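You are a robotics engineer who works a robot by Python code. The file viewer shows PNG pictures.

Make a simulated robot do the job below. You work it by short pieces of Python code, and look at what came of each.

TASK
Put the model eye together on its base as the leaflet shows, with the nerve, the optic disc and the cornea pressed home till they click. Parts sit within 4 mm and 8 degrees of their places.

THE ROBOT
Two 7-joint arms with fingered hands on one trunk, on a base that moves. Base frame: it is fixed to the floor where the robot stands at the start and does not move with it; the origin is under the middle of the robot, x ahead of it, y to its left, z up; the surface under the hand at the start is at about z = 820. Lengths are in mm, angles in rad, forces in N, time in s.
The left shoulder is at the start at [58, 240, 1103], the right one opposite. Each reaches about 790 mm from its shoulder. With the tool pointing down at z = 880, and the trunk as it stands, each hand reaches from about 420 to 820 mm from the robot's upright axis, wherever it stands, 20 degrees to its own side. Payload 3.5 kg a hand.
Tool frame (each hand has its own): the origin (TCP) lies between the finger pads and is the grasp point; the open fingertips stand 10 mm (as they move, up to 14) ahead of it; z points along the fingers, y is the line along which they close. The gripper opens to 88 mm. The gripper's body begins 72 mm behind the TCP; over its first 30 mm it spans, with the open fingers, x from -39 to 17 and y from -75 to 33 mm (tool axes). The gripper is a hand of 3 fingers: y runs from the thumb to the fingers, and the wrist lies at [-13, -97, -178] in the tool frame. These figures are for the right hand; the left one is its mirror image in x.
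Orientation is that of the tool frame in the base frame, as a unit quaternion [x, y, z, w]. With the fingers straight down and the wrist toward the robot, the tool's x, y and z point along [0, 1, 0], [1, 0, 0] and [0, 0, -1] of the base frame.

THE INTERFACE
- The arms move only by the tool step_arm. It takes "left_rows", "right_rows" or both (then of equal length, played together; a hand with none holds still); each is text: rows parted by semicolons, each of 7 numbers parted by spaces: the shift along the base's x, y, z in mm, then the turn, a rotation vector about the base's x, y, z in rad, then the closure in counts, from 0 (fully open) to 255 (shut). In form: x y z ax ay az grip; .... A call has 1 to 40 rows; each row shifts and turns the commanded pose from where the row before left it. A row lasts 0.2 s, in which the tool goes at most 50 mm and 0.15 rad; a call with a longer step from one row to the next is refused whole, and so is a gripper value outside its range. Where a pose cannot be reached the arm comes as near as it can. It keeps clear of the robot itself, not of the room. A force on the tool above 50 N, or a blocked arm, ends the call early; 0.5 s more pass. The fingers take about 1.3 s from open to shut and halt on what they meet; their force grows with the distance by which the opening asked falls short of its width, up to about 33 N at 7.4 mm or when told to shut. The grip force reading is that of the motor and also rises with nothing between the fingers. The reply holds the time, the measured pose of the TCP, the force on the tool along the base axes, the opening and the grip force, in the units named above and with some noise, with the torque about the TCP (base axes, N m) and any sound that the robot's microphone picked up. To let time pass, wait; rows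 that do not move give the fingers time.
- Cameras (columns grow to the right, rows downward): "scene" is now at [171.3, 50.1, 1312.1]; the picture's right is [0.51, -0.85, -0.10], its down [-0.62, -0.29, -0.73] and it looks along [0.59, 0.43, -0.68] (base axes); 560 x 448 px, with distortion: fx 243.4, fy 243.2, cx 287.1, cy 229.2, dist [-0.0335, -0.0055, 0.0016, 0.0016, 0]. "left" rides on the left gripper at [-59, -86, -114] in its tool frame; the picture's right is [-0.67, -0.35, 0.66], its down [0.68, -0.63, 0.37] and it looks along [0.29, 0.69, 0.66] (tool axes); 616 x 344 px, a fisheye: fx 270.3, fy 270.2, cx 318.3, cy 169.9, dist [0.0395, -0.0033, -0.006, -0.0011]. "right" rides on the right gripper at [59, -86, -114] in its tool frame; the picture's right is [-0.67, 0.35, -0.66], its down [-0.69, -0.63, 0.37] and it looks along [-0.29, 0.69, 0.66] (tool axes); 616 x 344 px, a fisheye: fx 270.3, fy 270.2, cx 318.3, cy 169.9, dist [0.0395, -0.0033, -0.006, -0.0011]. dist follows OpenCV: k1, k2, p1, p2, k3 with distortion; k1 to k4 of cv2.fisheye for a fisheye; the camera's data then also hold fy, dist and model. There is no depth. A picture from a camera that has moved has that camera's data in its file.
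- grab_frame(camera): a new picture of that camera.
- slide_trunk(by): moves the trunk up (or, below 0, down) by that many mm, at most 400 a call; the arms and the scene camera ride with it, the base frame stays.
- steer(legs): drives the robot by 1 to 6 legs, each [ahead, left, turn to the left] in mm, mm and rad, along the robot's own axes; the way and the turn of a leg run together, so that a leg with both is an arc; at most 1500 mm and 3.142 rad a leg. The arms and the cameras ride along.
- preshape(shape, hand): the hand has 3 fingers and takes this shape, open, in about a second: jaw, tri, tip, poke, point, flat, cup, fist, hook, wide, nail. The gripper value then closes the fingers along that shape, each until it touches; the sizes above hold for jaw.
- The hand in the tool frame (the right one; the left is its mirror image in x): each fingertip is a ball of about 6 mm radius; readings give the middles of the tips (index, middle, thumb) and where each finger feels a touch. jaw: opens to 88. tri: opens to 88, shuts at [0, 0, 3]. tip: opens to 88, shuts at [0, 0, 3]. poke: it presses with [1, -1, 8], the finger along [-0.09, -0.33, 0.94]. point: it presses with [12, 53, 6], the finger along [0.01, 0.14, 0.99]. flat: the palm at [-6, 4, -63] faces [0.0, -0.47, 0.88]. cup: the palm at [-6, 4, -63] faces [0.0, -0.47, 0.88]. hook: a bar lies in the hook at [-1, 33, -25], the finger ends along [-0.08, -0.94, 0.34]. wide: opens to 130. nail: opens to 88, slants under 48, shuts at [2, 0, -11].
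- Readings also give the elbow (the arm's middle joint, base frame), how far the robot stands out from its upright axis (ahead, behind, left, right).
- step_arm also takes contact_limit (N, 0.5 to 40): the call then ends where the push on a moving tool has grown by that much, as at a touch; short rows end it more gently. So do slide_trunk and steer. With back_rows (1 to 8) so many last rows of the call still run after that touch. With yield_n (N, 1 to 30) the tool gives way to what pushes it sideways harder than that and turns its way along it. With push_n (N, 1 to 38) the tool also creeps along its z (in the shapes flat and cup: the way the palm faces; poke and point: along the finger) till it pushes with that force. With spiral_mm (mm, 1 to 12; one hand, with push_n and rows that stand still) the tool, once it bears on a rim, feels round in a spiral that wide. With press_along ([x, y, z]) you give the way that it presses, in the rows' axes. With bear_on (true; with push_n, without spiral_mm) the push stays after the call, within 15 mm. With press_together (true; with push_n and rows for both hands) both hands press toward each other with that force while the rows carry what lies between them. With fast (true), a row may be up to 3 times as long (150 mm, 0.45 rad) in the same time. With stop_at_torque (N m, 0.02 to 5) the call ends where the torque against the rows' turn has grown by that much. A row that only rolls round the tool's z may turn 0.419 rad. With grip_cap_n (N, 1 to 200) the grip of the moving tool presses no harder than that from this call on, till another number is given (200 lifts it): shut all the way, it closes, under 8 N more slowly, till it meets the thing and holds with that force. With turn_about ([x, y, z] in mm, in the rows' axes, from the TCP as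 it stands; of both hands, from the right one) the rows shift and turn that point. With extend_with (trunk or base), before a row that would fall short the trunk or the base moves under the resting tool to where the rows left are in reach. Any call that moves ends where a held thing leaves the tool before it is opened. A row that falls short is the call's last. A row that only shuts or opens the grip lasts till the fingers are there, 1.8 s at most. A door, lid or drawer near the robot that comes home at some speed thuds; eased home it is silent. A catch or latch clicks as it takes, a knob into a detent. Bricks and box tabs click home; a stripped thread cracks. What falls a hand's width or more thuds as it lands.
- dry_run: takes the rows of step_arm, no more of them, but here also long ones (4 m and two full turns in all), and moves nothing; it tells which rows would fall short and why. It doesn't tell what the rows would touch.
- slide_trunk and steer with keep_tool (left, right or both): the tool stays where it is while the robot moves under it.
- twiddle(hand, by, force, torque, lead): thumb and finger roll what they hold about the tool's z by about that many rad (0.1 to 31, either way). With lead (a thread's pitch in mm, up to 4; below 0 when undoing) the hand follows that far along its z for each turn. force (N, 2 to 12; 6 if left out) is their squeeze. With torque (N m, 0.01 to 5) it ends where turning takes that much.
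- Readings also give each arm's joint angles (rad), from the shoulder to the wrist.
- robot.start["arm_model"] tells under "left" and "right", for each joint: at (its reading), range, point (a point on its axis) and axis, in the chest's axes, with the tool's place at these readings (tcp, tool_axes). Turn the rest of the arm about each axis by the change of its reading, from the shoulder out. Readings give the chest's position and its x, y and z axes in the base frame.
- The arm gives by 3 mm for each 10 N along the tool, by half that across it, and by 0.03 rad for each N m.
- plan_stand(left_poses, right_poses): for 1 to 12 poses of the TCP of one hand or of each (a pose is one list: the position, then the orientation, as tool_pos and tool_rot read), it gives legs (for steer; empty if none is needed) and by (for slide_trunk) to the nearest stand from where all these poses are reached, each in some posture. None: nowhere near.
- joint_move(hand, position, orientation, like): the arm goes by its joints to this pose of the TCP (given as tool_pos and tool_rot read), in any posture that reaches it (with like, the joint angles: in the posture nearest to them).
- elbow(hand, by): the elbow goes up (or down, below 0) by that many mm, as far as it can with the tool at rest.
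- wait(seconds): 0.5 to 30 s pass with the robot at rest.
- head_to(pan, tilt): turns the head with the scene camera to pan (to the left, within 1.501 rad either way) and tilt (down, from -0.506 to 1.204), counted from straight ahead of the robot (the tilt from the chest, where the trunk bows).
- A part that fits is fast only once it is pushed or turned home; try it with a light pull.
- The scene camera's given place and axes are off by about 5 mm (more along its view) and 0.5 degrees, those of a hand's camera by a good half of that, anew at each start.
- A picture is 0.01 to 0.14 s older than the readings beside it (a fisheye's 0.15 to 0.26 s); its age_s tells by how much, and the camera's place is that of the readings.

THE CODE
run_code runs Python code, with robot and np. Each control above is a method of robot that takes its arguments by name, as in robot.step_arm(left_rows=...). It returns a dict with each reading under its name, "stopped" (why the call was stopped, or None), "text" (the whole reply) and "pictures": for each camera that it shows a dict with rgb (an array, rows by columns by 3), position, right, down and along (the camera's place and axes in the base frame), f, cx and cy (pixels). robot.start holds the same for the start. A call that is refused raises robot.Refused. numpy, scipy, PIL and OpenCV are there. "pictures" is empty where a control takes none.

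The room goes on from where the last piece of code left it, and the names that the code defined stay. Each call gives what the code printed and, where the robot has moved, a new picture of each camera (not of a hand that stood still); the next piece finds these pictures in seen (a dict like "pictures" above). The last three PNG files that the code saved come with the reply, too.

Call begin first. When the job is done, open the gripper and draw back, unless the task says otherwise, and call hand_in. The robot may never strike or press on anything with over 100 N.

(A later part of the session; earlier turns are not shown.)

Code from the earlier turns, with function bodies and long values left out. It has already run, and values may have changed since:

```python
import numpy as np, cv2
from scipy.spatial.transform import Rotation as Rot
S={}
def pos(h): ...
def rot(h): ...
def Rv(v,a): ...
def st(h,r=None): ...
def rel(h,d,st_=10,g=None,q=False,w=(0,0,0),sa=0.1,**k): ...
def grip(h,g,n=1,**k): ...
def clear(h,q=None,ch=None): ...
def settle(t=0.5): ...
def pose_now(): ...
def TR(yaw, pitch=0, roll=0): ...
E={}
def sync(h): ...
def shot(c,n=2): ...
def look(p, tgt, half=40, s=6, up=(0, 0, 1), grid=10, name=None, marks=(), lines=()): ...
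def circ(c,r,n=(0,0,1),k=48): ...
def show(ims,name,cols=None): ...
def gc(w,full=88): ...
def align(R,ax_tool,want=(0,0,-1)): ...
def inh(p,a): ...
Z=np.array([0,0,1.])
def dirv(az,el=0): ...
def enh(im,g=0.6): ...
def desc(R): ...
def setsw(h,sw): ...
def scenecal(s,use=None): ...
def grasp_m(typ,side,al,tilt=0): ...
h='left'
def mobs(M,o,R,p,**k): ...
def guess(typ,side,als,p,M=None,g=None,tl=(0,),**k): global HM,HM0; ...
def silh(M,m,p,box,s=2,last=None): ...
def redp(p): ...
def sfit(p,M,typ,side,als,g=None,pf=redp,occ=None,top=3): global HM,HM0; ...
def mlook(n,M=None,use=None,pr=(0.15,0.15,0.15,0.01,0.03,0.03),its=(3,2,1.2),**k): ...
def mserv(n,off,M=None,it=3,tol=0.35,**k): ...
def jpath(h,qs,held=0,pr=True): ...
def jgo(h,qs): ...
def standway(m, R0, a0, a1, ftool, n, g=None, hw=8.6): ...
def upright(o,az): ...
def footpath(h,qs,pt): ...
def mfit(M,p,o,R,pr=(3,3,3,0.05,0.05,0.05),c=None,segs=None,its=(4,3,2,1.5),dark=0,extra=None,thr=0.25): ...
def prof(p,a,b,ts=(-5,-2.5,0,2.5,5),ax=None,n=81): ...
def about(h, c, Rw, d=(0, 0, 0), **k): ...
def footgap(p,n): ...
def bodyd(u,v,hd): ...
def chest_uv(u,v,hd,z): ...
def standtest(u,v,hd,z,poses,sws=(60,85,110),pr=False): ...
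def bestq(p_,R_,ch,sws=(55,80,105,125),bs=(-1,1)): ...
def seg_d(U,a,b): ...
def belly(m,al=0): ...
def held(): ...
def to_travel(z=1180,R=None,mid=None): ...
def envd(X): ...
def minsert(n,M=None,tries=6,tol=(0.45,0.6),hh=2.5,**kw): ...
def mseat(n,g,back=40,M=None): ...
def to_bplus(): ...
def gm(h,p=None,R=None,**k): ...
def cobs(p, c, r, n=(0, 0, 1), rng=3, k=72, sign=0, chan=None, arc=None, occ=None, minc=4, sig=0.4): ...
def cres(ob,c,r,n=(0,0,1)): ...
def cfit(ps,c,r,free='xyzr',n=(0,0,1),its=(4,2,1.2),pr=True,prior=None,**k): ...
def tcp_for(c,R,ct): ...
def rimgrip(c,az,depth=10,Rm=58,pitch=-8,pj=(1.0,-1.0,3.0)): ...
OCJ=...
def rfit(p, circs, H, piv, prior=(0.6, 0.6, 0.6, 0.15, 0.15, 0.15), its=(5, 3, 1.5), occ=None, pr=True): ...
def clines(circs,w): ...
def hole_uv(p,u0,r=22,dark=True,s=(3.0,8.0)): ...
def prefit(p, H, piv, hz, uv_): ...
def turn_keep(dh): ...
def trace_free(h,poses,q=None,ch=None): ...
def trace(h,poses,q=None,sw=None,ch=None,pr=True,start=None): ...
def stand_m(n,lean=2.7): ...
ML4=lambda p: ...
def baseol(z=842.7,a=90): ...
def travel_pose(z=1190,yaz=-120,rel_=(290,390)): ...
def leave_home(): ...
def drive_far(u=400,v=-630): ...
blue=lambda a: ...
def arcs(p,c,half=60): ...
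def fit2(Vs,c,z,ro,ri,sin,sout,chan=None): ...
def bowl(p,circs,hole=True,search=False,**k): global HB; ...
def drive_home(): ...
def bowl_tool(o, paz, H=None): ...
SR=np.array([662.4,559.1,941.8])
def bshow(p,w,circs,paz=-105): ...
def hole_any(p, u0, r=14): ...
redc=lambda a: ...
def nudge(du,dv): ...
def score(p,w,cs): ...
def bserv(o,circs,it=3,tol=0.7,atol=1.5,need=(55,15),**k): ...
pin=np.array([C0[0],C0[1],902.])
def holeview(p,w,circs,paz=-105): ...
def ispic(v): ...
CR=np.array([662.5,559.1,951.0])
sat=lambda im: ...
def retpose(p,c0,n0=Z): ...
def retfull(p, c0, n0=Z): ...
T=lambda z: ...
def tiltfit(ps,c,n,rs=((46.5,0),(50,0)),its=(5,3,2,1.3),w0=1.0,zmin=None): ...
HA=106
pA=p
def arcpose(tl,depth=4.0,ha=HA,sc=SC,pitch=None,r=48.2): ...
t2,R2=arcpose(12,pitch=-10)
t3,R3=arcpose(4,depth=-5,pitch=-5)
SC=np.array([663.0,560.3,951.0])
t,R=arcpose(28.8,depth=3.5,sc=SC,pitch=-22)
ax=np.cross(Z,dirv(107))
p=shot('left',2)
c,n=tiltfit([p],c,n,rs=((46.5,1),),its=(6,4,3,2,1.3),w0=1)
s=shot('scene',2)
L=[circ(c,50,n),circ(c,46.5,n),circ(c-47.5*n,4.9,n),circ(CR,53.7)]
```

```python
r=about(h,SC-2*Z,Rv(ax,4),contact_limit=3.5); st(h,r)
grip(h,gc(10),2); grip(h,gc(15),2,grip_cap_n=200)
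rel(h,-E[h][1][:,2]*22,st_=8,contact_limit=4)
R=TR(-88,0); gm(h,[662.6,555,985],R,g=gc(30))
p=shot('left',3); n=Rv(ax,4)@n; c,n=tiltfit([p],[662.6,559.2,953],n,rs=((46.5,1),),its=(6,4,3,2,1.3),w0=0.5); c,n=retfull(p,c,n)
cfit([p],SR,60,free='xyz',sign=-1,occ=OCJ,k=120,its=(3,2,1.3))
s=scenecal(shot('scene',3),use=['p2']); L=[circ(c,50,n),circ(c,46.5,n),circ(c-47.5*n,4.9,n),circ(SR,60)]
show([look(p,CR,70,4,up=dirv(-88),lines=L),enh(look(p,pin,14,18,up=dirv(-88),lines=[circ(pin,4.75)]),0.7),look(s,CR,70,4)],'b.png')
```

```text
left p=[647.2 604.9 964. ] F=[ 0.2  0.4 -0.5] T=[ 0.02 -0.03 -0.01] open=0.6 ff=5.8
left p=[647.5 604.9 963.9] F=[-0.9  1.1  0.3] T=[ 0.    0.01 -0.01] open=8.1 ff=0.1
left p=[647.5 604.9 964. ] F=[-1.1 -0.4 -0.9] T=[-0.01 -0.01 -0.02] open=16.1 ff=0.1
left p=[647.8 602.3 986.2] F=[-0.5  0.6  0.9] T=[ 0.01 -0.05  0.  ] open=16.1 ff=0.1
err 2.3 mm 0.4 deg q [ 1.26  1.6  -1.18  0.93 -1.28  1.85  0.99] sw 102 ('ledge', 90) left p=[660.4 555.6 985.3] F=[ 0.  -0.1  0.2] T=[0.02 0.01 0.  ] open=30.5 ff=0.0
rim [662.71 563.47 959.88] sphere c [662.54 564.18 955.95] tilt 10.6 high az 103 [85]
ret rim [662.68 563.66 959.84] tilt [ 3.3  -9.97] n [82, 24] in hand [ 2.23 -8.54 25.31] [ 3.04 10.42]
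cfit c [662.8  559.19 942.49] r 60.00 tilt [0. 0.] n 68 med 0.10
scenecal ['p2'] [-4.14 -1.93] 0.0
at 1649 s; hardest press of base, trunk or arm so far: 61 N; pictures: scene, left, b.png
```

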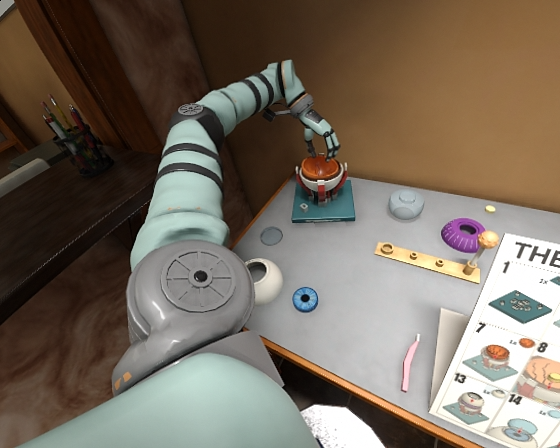

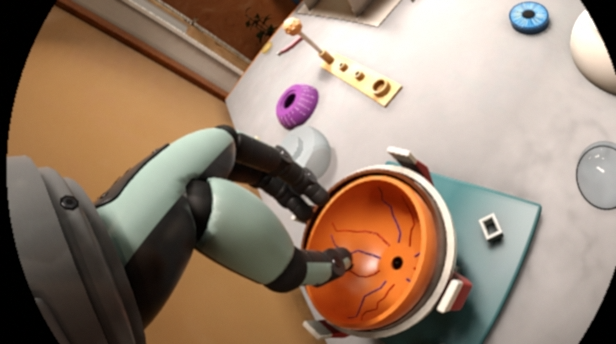

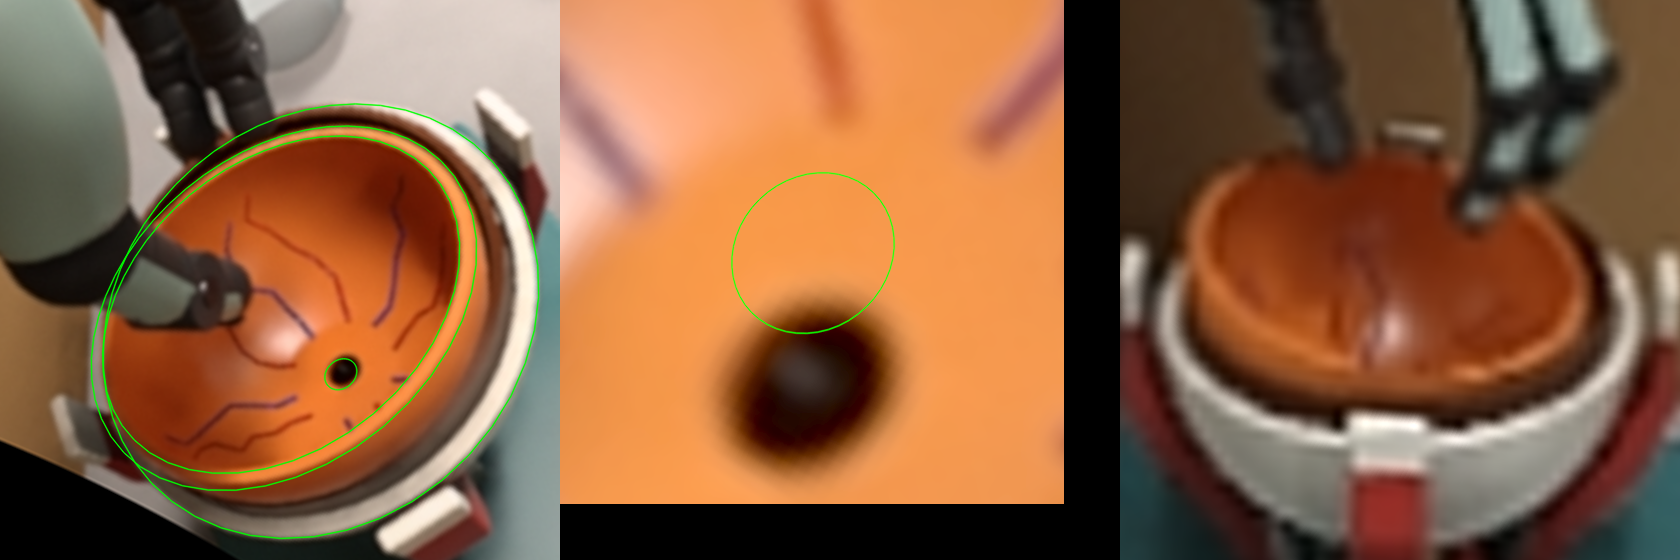

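```python
VV=[p]
gm(h,[650,505,1000],TR(-100,0),q=True); settle(); VV.append(shot('left',3))
gm(h,[690,520,1000],TR(-70,0),q=True); settle(); VV.append(shot('left',3))
for V in VV:
    c_,_,_=cfit([V],SR,60,free='xyz',sign=-1,occ=OCJ,k=120,its=(3,2,1.3))
    print(V['position']); tiltfit([V],c,n,rs=((46.5,1),),its=(6,4,3,2,1.3),w0=0.0)
c,n=tiltfit(VV,c,n,rs=((46.5,1),),its=(6,4,3,2,1.3),w0=0.0)
L=[circ(c,50,n),circ(c,46.5,n),circ(c-47.5*n,4.9,n),circ(CR,53.7)]
show([enh(look(V,CR,68,4,up=dirv(-88),lines=L),0.8) for V in VV]+[enh(look(V,CR,68,4,up=dirv(-88)),0.7) for V in VV],'b.png',cols=3)
```

```text
cfit c [662.8  559.19 942.49] r 60.00 tilt [0. 0.] n 68 med 0.10
[ 595.96  635.98 1096.64]
rim [662.69 563.52 959.92] sphere c [662.52 564.24 955.99] tilt 10.6 high az 104 [85]
cfit c [663.44 559.07 942.86] r 60.00 tilt [0. 0.] n 54 med 0.09
[ 602.99  596.87 1111.95]
rim [661.8  566.46 975.41] sphere c [661.53 567.63 971.6 ] tilt 17.5 high az 103 [56]
cfit c [663.   559.29 942.04] r 60.00 tilt [0. 0.] n 66 med 0.10
[ 603.72  576.29 1111.07]
rim [657.05 555.14 959.41] sphere c [657.76 556.86 955.88] tilt 27.8 high az 68 [62]
rim [663.08 562.47 958.16] sphere c [662.87 563.14 954.22] tilt 10.2 high az 107 [79, 69, 70]
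at 1654 s; hardest press of base, trunk or arm so far: 61 N; pictures: scene, left, b.png
```

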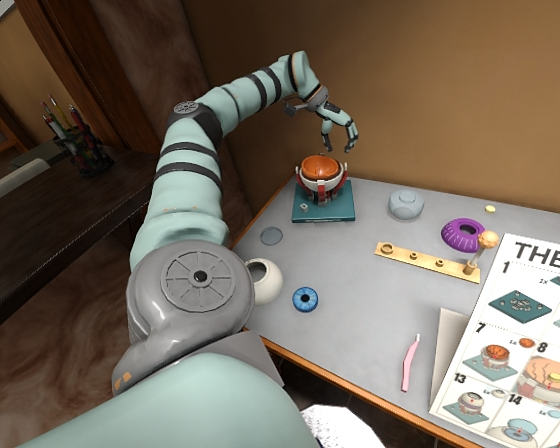

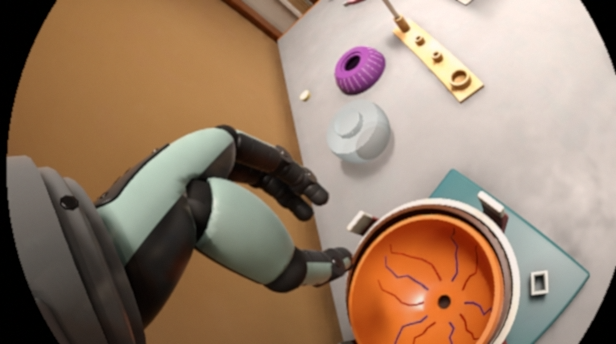

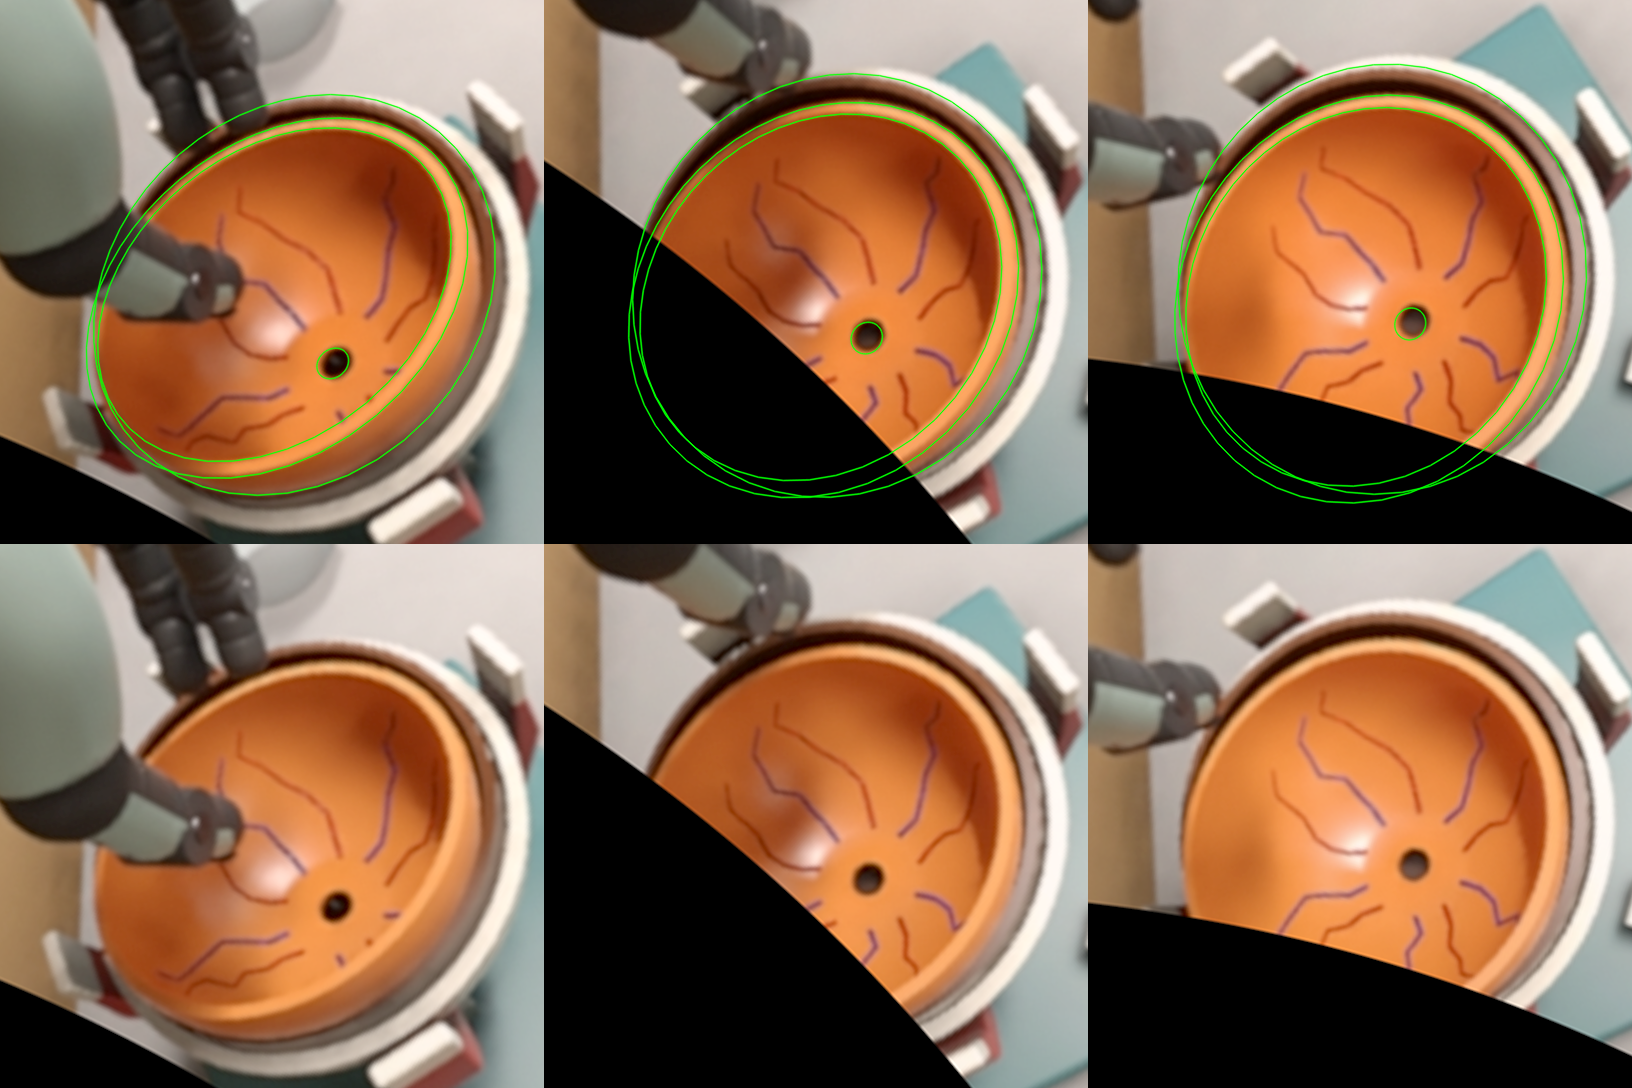

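```python
R=align(TR(-76,-10),np.array([0,0,-1.]),n); t=c-8.0*n-R@np.array([2.0,0,3.0]); print(desc(R),t)
gm(h,t+30*n,R,g=gc(50)); grip(h,gc(50),2); settle(); rel(h,t-pos(h),st_=4,contact_limit=3.5)
for w_ in (60,66,72):
    grip(h,gc(w_),2); print(S['left_touch'],S['left_fingertips'])
p=shot('left',2); c,n=retfull(p,c,n)
L=[circ(c,50,n),circ(c,46.5,n),circ(c-47.5*n,4.9,n),circ(CR,53.7)]
show([look(p,CR,70,4,up=dirv(-88),lines=L),enh(look(p,pin,14,18,up=dirv(-88),lines=[circ(pin,4.75)]),0.7),look(scenecal(shot('scene',2),use=['p2']),CR,70,4)],'b.png')
```

```text
y az -76 z az 107 el -80 [660.87 562.82 953.26]
err 1.5 mm 0.3 deg q [ 1.27  1.66 -1.16  1.09 -1.4   1.67  1.39] sw 102 ('ledge', 89) left p=[662.5 559.  982. ] F=[ 0.5 -0.5 -0.8] T=[ 0.02 -0.04 -0.02] open=47.9 ff=0.0
left p=[662.6 558.7 982.2] F=[ 0.  -0.1 -0.6] T=[ 0.01  0.   -0.02] open=47.7 ff=0.1
left p=[661.5 562.2 953.9] F=[ 0.4  0.5 -0.4] T=[-0.01  0.01  0.  ] open=47.7 ff=0.1
left p=[661.5 562.1 954. ] F=[ 0.6 -0.3 -0.5] T=[-0.02  0.02  0.  ] open=56.4 ff=0.0
[[-5.2, -0.4, 3.7], [10.1, -1.1, 2.9], [0.2, -3.5, 3.2]] [[-4.8, 34.8, 2.4], [9.6, 34.7, 3.5], [-0.1, -36.4, 2.3]]
left p=[661.4 562.1 954.2] F=[0.8 0.5 0.3] T=[-0.02 -0.02  0.01] open=68.1 ff=0.0
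[None, [9.3, 48.5, 1.0], [-3.1, -47.2, 3.3]] [[-5.7, 38.1, 2.8], [8.9, 38.1, 2.3], [-0.4, -38.9, 3.1]]
left p=[661.8 559.9 954.9] F=[-0.5 -0.8  3.1] T=[-0.02 -0.01  0.07] open=69.0 ff=0.1
[[-7.2, 47.9, 1.9], [9.6, 47.2, 0.9], [-1.2, -46.6, 1.9]] [[-4.4, 41.7, 3.0], [9.1, 40.9, 2.4], [-0.4, -38.9, 3.1]]
ret rim [662.85 561.26 957.67] tilt [  3.37 -10.49] n [64, 36] in hand [ 1.25 -1.66 -2.64] [0.2  1.29]
scenecal ['p2'] [-3.66 -1.99] 0.0
at 1662 s; hardest press of base, trunk or arm so far: 61 N; pictures: scene, left, b.png
```

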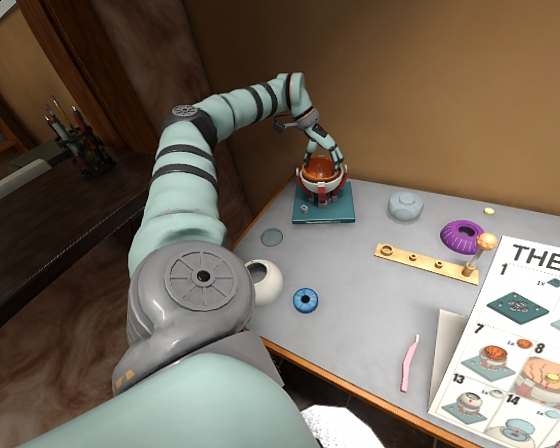

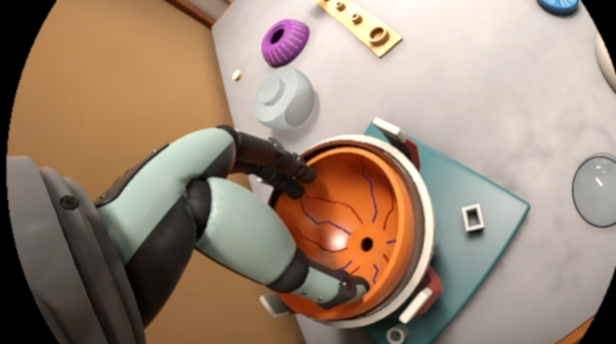

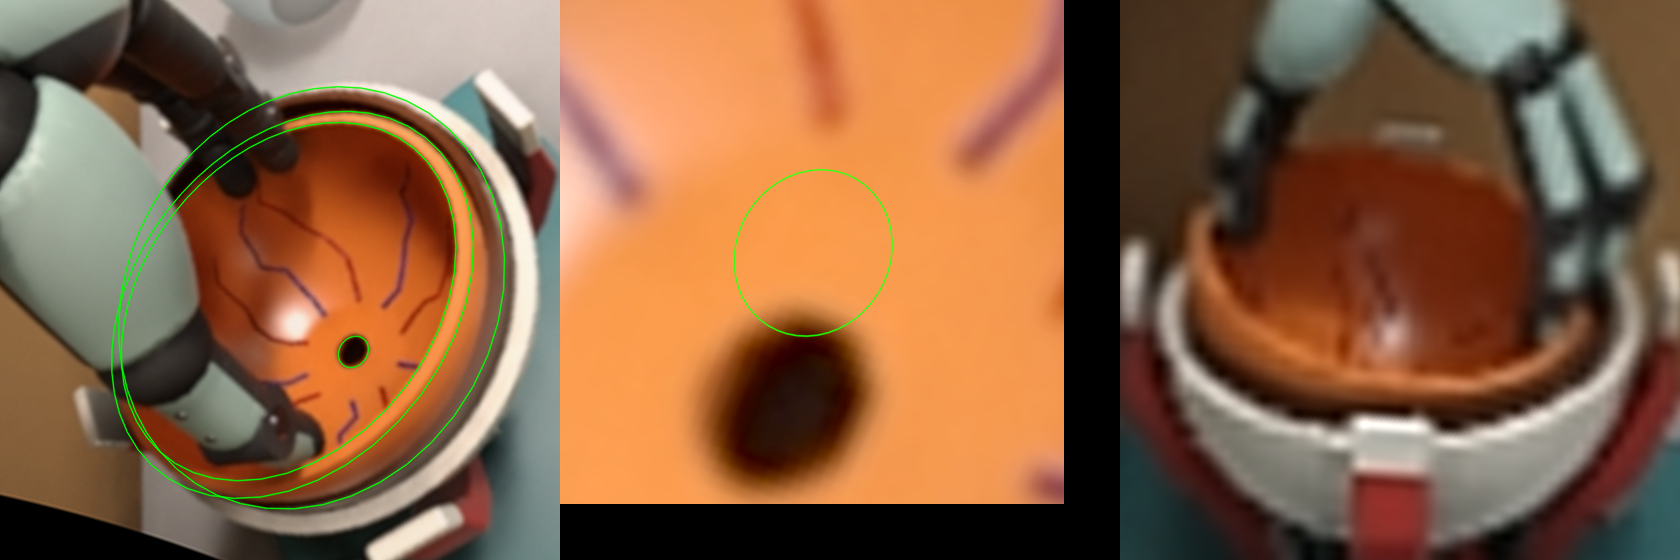

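```python
grip(h,gc(75),1)
hc=rot(h).T@(c-pos(h)); hn=rot(h).T@n
rel(h,(0,0,2.5),st_=2.5,q=True)
Rw=Rot.from_rotvec(np.cross(n,Z)/np.linalg.norm(np.cross(n,Z))*np.arccos(n[2])).as_matrix()
r=about(h,c+2.5*Z,Rw,np.array([662.7-c[0],559.3-c[1],-0.5]),contact_limit=4); st(h,r); print(S['left_touch'])
p=shot('left',2); c,n=retfull(p,inh(p,hc),rot(h)@hn)
def retshow(p,c,n):
    L=[circ(c,50,n),circ(c,46.5,n),circ(c-47.5*n,4.9,n),circ(CR,53.7)]
    show([look(p,CR,70,4,up=dirv(-88),lines=L),enh(look(p,pin,14,18,up=dirv(-88),lines=[circ(pin,4.75)]),0.7),look(scenecal(shot('scene',2),use=['p2']),CR,70,4)],'b.png')
retshow(p,c,n)
```

```text
left p=[660.8 560.  954.6] F=[ 1.4 -2.   3.8] T=[-0.14 -0.1  -0.03] open=75.3 ff=0.1
left p=[660.4 559.1 955.2] F=[ 0.   0.2 -0.6] T=[-0.03  0.   -0.02] open=72.7 ff=0.2
[None, [12.7, 49.2, 4.9], [-1.7, -43.9, 1.1]]
ret rim [663.12 558.76 956.63] tilt [-6.65 -3.74] n [71, 36] in hand [ 2.66  1.04 -1.31] [-7.13  2.96]
scenecal ['p2'] [-3.64 -2.09] 0.0
at 1667 s; hardest press of base, trunk or arm so far: 61 N; pictures: scene, left, b.png
```

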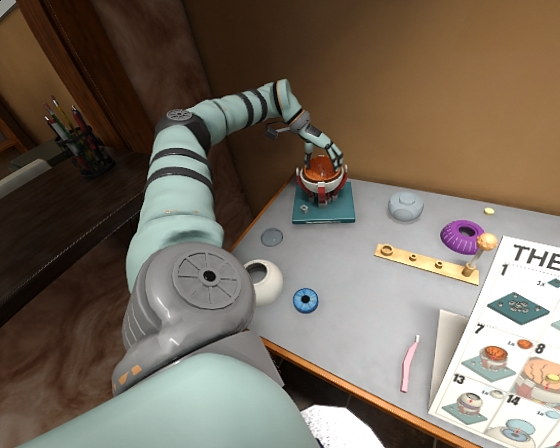

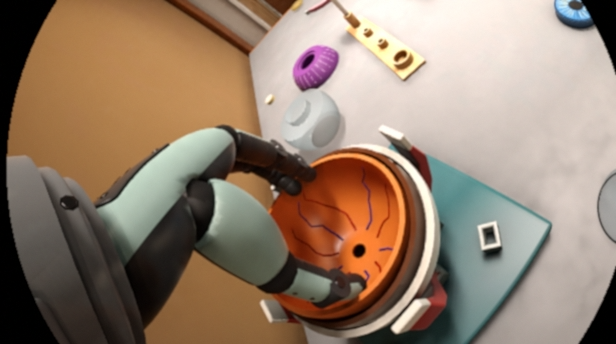

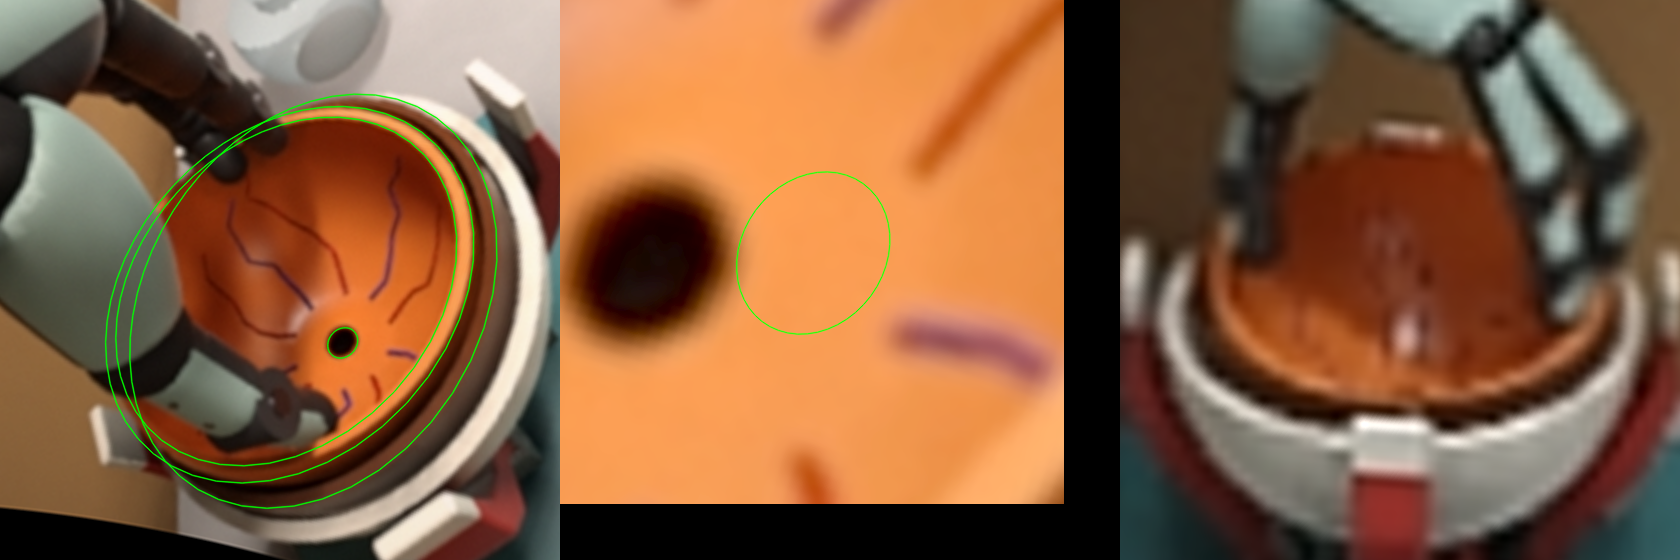

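```python
def retfix(c,n,z,gain=1.0):
    a=np.cross(n,Z); a=a/np.linalg.norm(a)*np.arccos(n[2])*gain; Rw=Rot.from_rotvec(a).as_matrix()
    hc=rot(h).T@(c-pos(h)); hn=rot(h).T@n
    r=about(h,c,Rw,np.array([662.7-c[0],559.3-c[1],z-c[2]]),contact_limit=4); st(h,r); print(S['left_touch'])
    p=shot('left',2); c,n=retfull(p,inh(p,hc),rot(h)@hn); return p,c,n
rel(h,(0,0,3),st_=3,q=True); p=shot('left',2); c,n=retfull(p,c+3*Z,n)
p,c,n=retfix(c,n,959.5); retshow(p,c,n)
```

```text
ret rim [664.16 557.78 957.47] tilt [-7.28 -4.32] n [64, 36] in hand [ 2.31  2.97 -0.32] [-7.88  3.37]
left p=[658.8 560.8 961.2] F=[-0.2 -0.5 -0.5] T=[-0.06  0.01  0.03] open=74.3 ff=0.0
[None, [12.0, 49.2, 5.0], [-1.0, -44.2, 1.3]]
ret rim [662.44 558.33 960.57] tilt [-0.46 -0.46] n [66, 32] in hand [3.1  3.27 0.42] [-8.24  3.87]
scenecal ['p2'] [-3.82 -2.03] 0.0
at 1671 s; hardest press of base, trunk or arm so far: 61 N; pictures: scene, left, b.png
```

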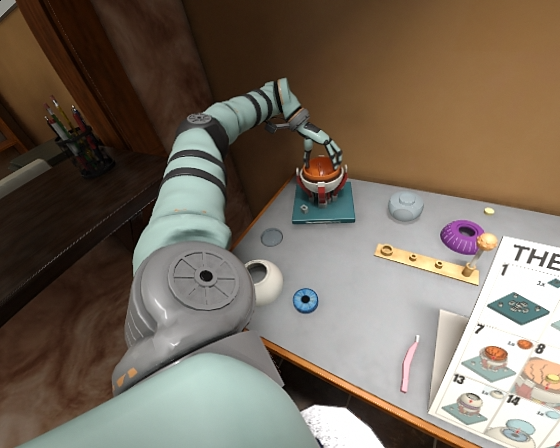

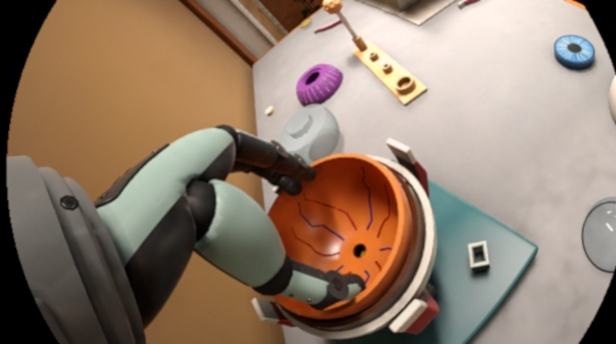

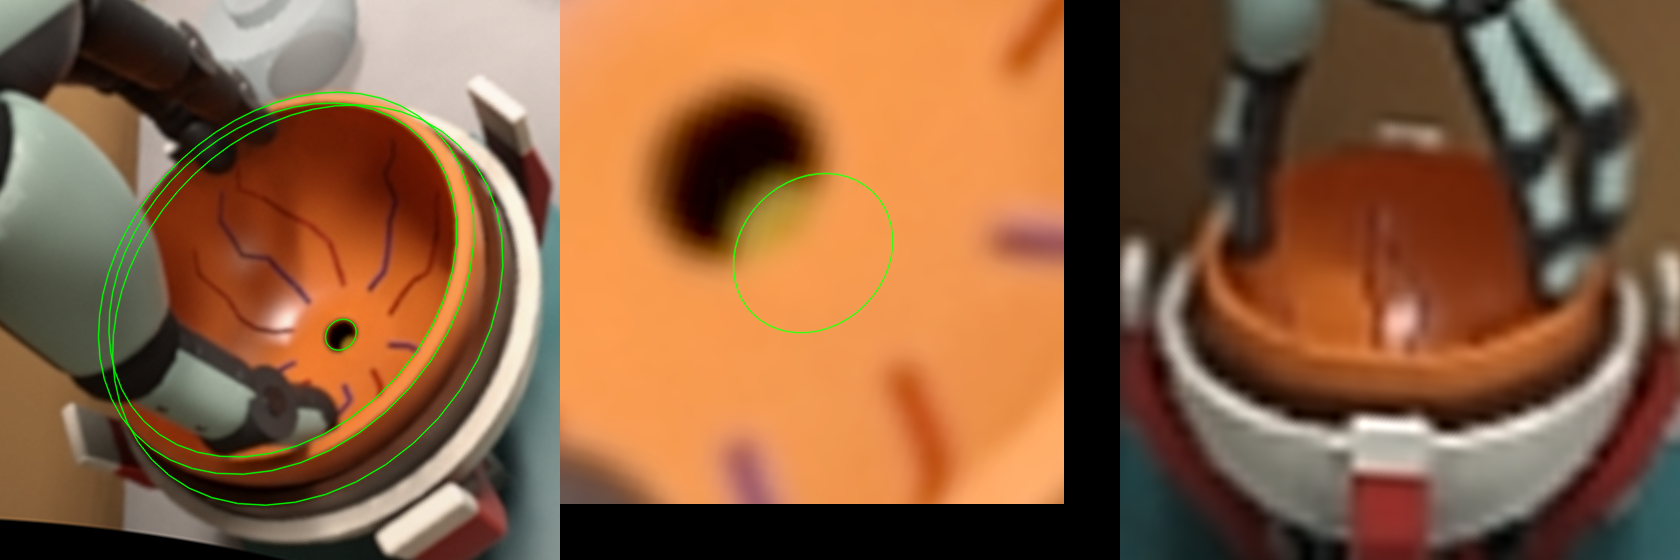

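```python
hc=rot(h).T@(c-pos(h)); hn=rot(h).T@n
rel(h,(0,0.6,-8),st_=2,contact_limit=3.5); print(S['left_touch'])
p=shot('left',2); c,n=tiltfit([p],inh(p,hc),rot(h)@hn,rs=((46.5,1),),its=(3,2,1.3),w0=0.3); retshow(p,c,n)
```

```text
left p=[659.  560.9 951.7] F=[ 0.3 -0.5 -0.5] T=[0.01 0.   0.  ] open=73.6 ff=0.0
[None, [12.4, 49.7, 5.4], [-1.1, -44.6, 1.0]]
rim [662.16 556.96 950.54] sphere c [662.24 556.96 946.54] tilt 1.2 high az -1 [66]
scenecal ['p2'] [-3.7  -2.08] 0.0
at 1674 s; hardest press of base, trunk or arm so far: 61 N; pictures: scene, left, b.png
```

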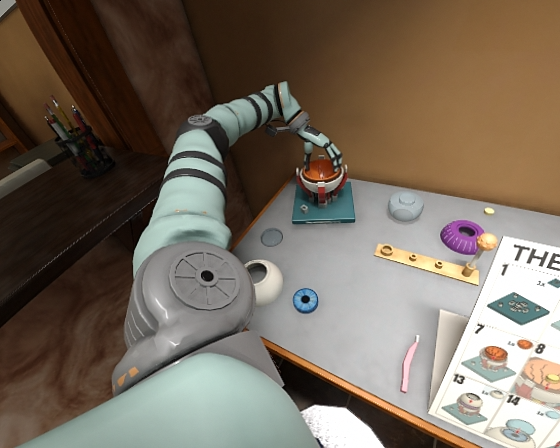

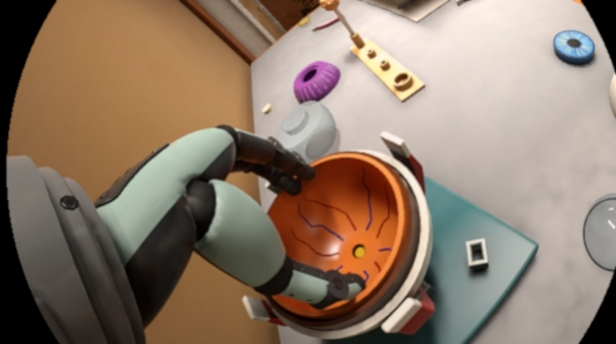

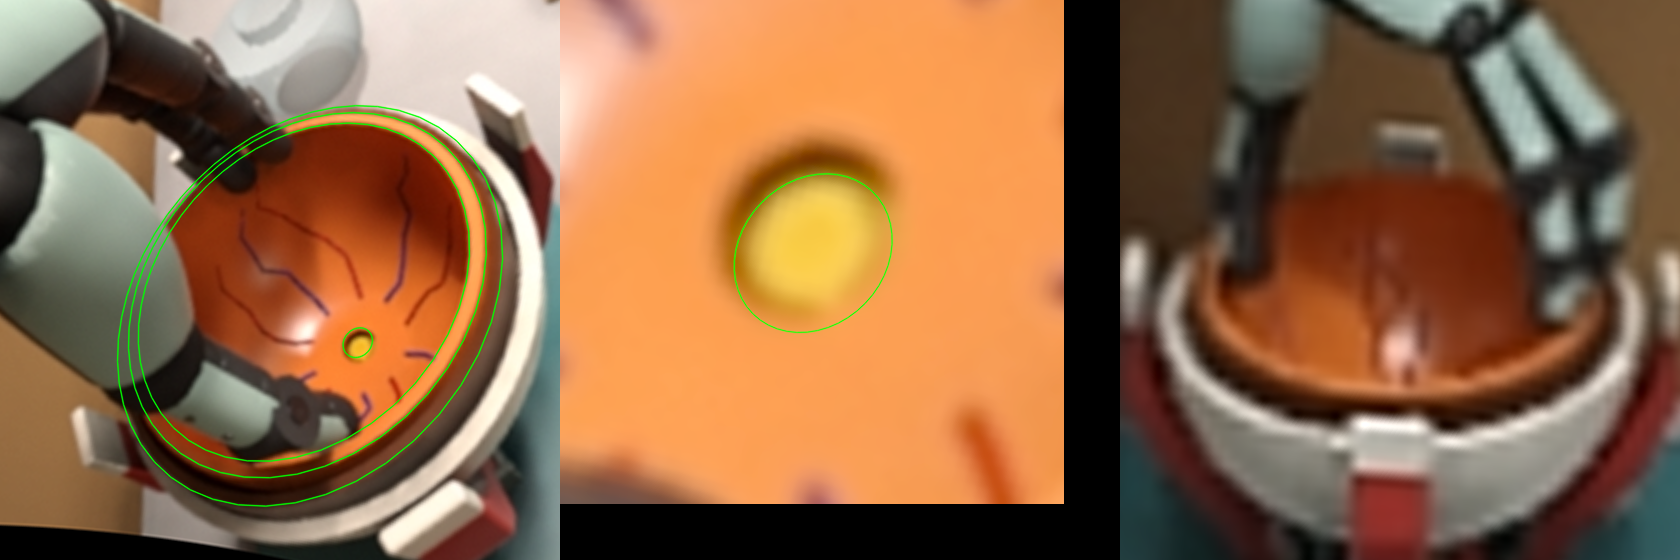

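```python
r=rel(h,(0,0.3,-7),st_=1.4,contact_limit=3.5); settle(0.5); print(S['left_touch'],S.get('left_mean force'))
p=shot('left',2); c,n=tiltfit([p],inh(p,hc),rot(h)@hn,rs=((46.5,1),),its=(3,2,1.3),w0=0.3); retshow(p,c,n)
```

```text
left p=[658.5 562.  945.6] F=[ 0.8 -0.8 -0.7] T=[-0.05 -0.02  0.01] open=72.3 ff=0.0
[None, [11.6, 49.4, 5.3], [-1.5, -44.3, 1.0]] [0.05, -0.77, 0.52]
rim [662.61 557.18 942.82] sphere c [662.71 557.16 938.82] tilt 1.5 high az -12 [66]
scenecal ['p2'] [-3.66 -2.09] 0.0
at 1677 s; hardest press of base, trunk or arm so far: 61 N; pictures: scene, left, b.png
```

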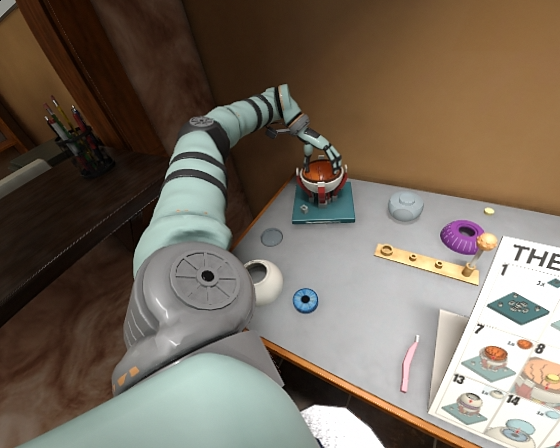

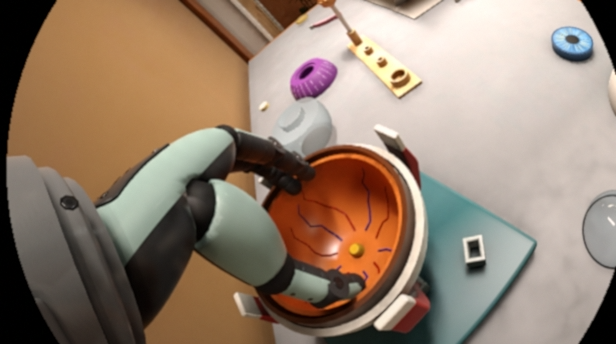

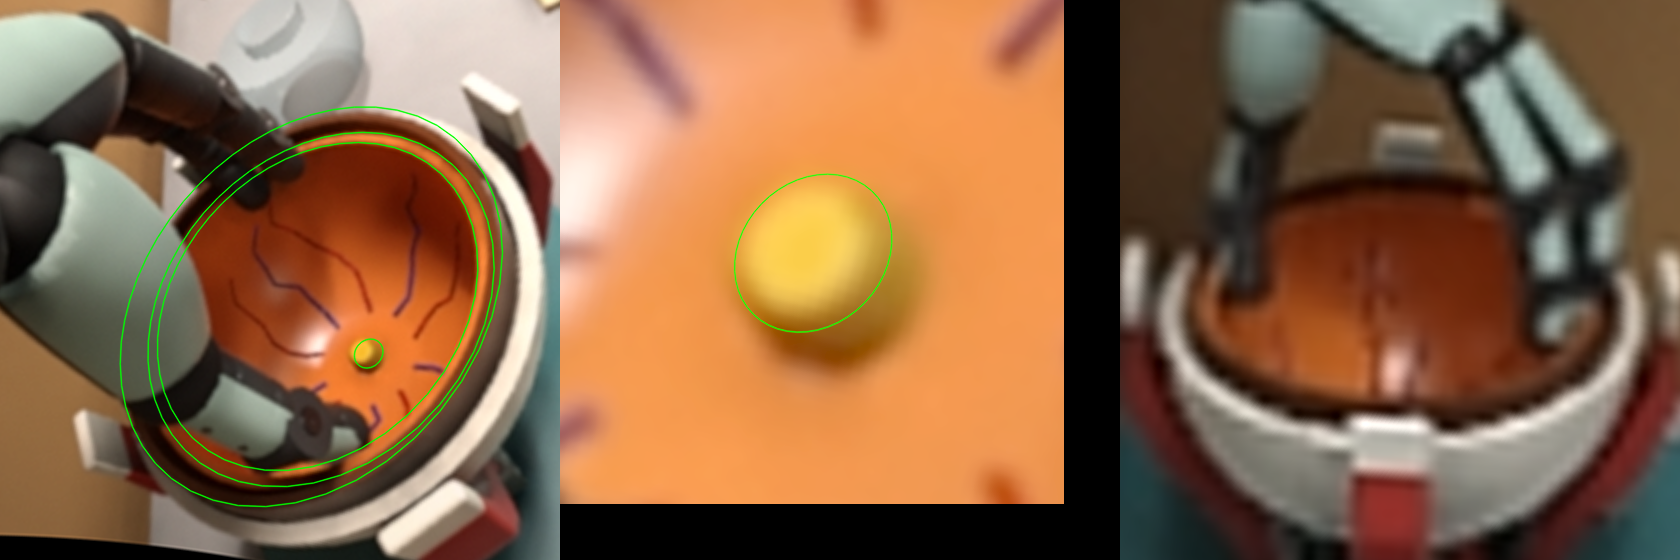

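```python
grip(h,gc(62),2); grip(h,gc(45),2)
rel(h,(0,0,35),st_=10,contact_limit=4)
VV=[]
for t,az in (([660,552,985],-88),([650,505,1000],-100),([690,525,1000],-70)):
    gm(h,t,TR(az,0),q=True); settle(); VV.append(shot('left',3))
c,n=tiltfit(VV,[662.6,559.2,945],Z,rs=((46.5,1),),its=(4,3,2,1.3),w0=0.0)
print(cfit(VV,SR,60,free='xyzab',sign=-1,occ=OCJ,k=120,its=(3,2,1.3)))
print(cfit(VV,CR,53.7,free='xyzab',sign=1,occ=OCJ,k=120,its=(2,1.3),minc=2))
L=[circ(c,46.5,n),circ(CR,53.7),circ(SR,60)]
show([enh(look(V,CR,68,4,up=dirv(-88),lines=L),0.8) for V in VV]+[enh(look(V,pin,15,18,up=dirv(-88),lines=[circ(pin,4.75),circ(c-47.5*n,5.2)]),0.7) for V in VV],'b.png',cols=3)
```

```text
left p=[658.  562.2 945.8] F=[-0.3 -0.2  0.9] T=[-0.02  0.    0.02] open=61.8 ff=0.1
left p=[658.1 562.2 945.8] F=[-0.8  0.2  0.5] T=[0.05 0.02 0.  ] open=44.5 ff=0.1
left p=[658.6 561.3 980.3] F=[-1.   0.2  0. ] T=[ 0.01 -0.01 -0.02] open=45.2 ff=0.1
rim [663.47 559.62 947.11] sphere c [663.41 559.64 943.11] tilt 0.8 high az 165 [65, 65, 83]
cfit c [663.69 558.83 942.93] r 60.00 tilt [ 0.94 -0.29] n 177 med 0.10
(array([663.69, 558.83, 942.93]), np.float64(60.0), array([ 0.02, -0.01,  1.  ]))
cfit c [661.57 560.44 950.27] r 53.70 tilt [-3.08  2.63] n 236 med 0.20
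(array([661.57, 560.44, 950.27]), np.float64(53.7), array([-0.05,  0.05,  1.  ]))
at 1690 s; hardest press of base, trunk or arm so far: 61 N; pictures: scene, left, b.png
```

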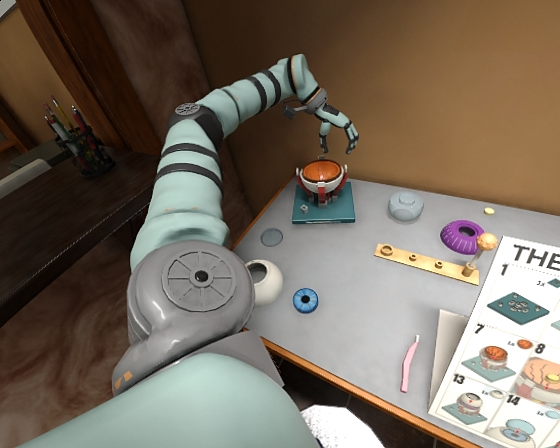

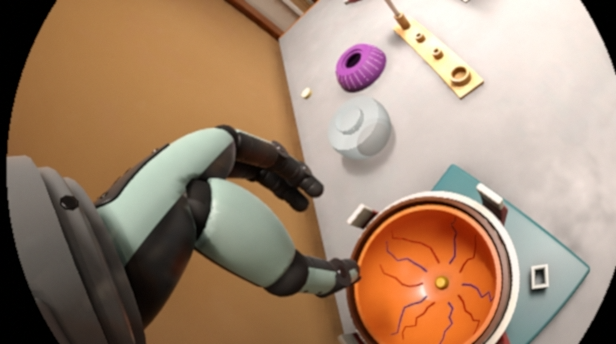

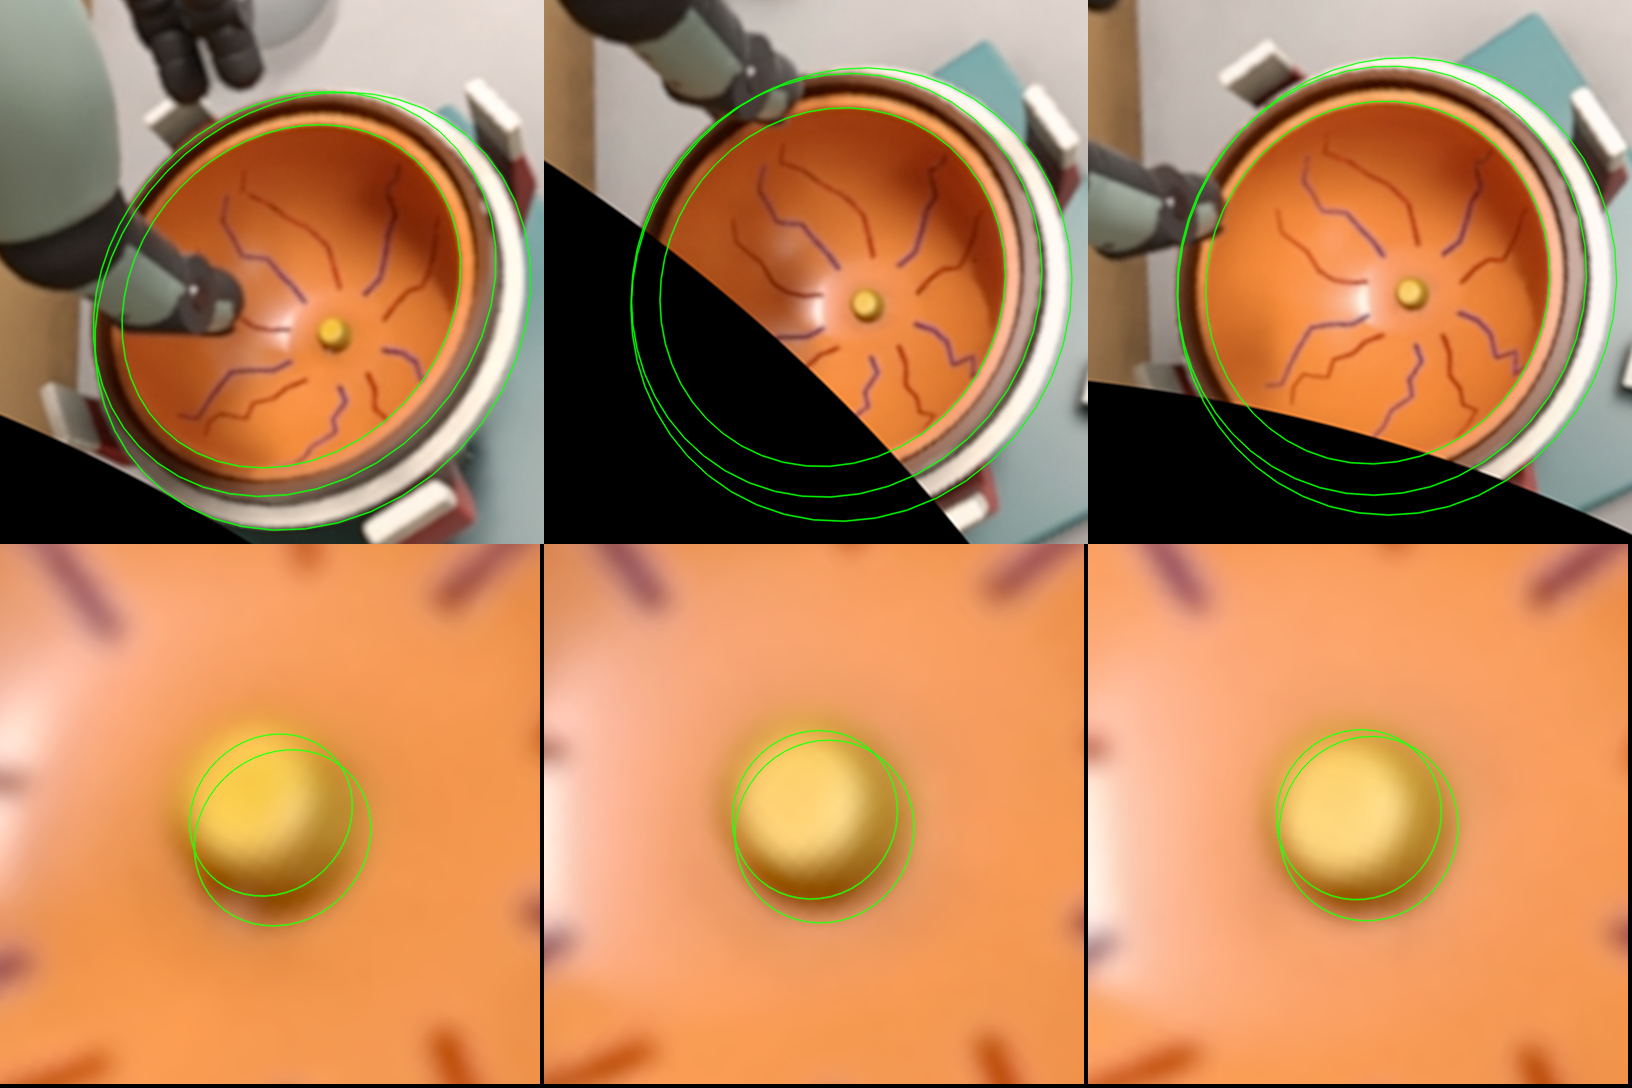

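```python
RR=np.array([662.9,559.3,946.3]); pin=np.array([662.72,559.26,904.5])
OD=np.array([830,142,830.])
print(pose_now())
for hd in (-30,-45,-60):
    for v in (200,150,100):
        us=[u for u in range(-20,140,4) if min(bodyd(u,v,hd).values())>=16]
        if not us: print(hd,v,'none'); continue
        u=max(us); ch=chest_uv(u,v,hd,1120); cr=min(clear('right',None,ch).items(),key=lambda x:x[1])
        res=[(az,)+bestq(OD,TR(az,5),ch,sws=(70,95,115),bs=(-1,1)) for az in (-45,-25,-5)]
        print(hd,v,u,cr,[r_ for r_ in res if r_[1]>0])
```

```text
[ 47.62 210.64 -29.97]
-30 200 40 ('table', 359) []
-30 150 40 ('table', 358) [(-25, 43, 70, array([ 1.36,  0.55, -0.87,  0.41,  1.38, -0.81,  0.23]), 0.37, ('bwall', 43)), (-5, 34, 115, array([ 1.53,  0.57, -1.7 ,  0.51,  1.59, -0.74,  1.01]), 0.47, ('gland', 34))]
-30 100 40 ('table', 356) [(-45, 22, 115, array([ 1.45,  0.63, -1.65,  0.21, -0.8 ,  0.86,  2.02]), 0.18, ('bwall', 28)), (-25, 43, 70, array([ 1.22,  0.73, -0.8 ,  0.72,  1.32, -0.88,  0.35]), 0.69, ('bwall', 43)), (-5, 42, 115, array([ 1.52,  0.79, -1.69,  0.81,  1.43, -0.73,  1.16]), 0.77, ('cil', 42))]
-45 200 44 ('table', 402) [(-45, 27, 70, array([ 1.08,  0.91, -0.66,  0.73,  1.62, -0.91, -0.07]), 0.7, ('bwall', 27)), (-25, 43, 70, array([ 1.03,  0.91, -0.66,  0.93,  1.16, -0.97,  0.65]), 0.89, ('bwall', 43)), (-5, 42, 95, array([ 1.25,  0.98, -1.21,  0.96,  1.15, -1.01,  1.35]), 0.92, ('cil', 42))]
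-45 150 40 ('table', 404) [(-45, 28, 70, array([ 0.95,  1.  , -0.55,  0.86, -2.  ,  0.95,  2.55]), 0.45, ('bwall', 28)), (-25, 43, 70, array([ 0.9 ,  1.01, -0.54,  1.05,  1.19, -0.99,  0.61]), 1.01, ('bwall', 43)), (-5, 42, 95, array([ 1.14,  1.12, -1.12,  1.1 ,  1.13, -1.  ,  1.34]), 1.07, ('cil', 42))]
-45 100 40 ('table', 403) [(-45, 27, 70, array([ 0.8 ,  1.08, -0.42,  0.96,  1.68, -0.98, -0.13]), 0.93, ('bwall', 27)), (-25, 43, 70, array([ 0.74,  1.08, -0.41,  1.15,  1.23, -1.  ,  0.55]), 1.11, ('bwall', 43)), (-5, 42, 95, array([ 1.  ,  1.24, -1.  ,  1.23,  1.12, -0.99,  1.31]), 1.19, ('cil', 42))]
-60 200 60 ('table', 423) [(-45, 28, 115, array([ 0.91,  1.52, -1.18,  1.21,  1.97, -0.46,  0.03]), 0.89, ('bwall', 28)), (-25, 43, 70, array([ 0.44,  1.16, -0.13,  1.32,  1.12, -1.09,  0.8 ]), 1.2, ('bwall', 43)), (-5, 42, 70, array([ 0.51,  1.13, -0.22,  1.35,  0.95, -1.34,  1.35]), 1.16, ('cil', 42))]
-60 150 56 ('table', 425) [(-45, 28, 70, array([ 0.28,  1.19,  0.06,  1.23,  1.56, -1.01,  0.07]), 1.19, ('bwall', 28)), (-25, 43, 70, array([ 0.26,  1.17,  0.04,  1.37,  1.16, -1.08,  0.71]), 1.14, ('bwall', 43)), (-5, 42, 95, array([ 0.44,  1.43, -0.48,  1.44,  1.07, -1.09,  1.47]), 1.08, ('cil', 42))]
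-60 100 56 ('table', 424) [(-45, 28, 70, array([ 0.11,  1.18,  0.22,  1.27, -2.06,  1.03,  2.57]), 0.43, ('bwall', 28)), (-25, 43, 70, array([ 0.08,  1.16,  0.21,  1.42,  1.22, -1.06,  0.62]), 1.09, ('bwall', 43)), (-5, 42, 95, array([ 0.15,  1.44, -0.21,  1.5 ,  1.07, -1.04,  1.39]), 1.01, ('cil', 42))]
at 1690 s; hardest press of base, trunk or arm so far: 61 N; pictures: none, as the robot has not moved
```

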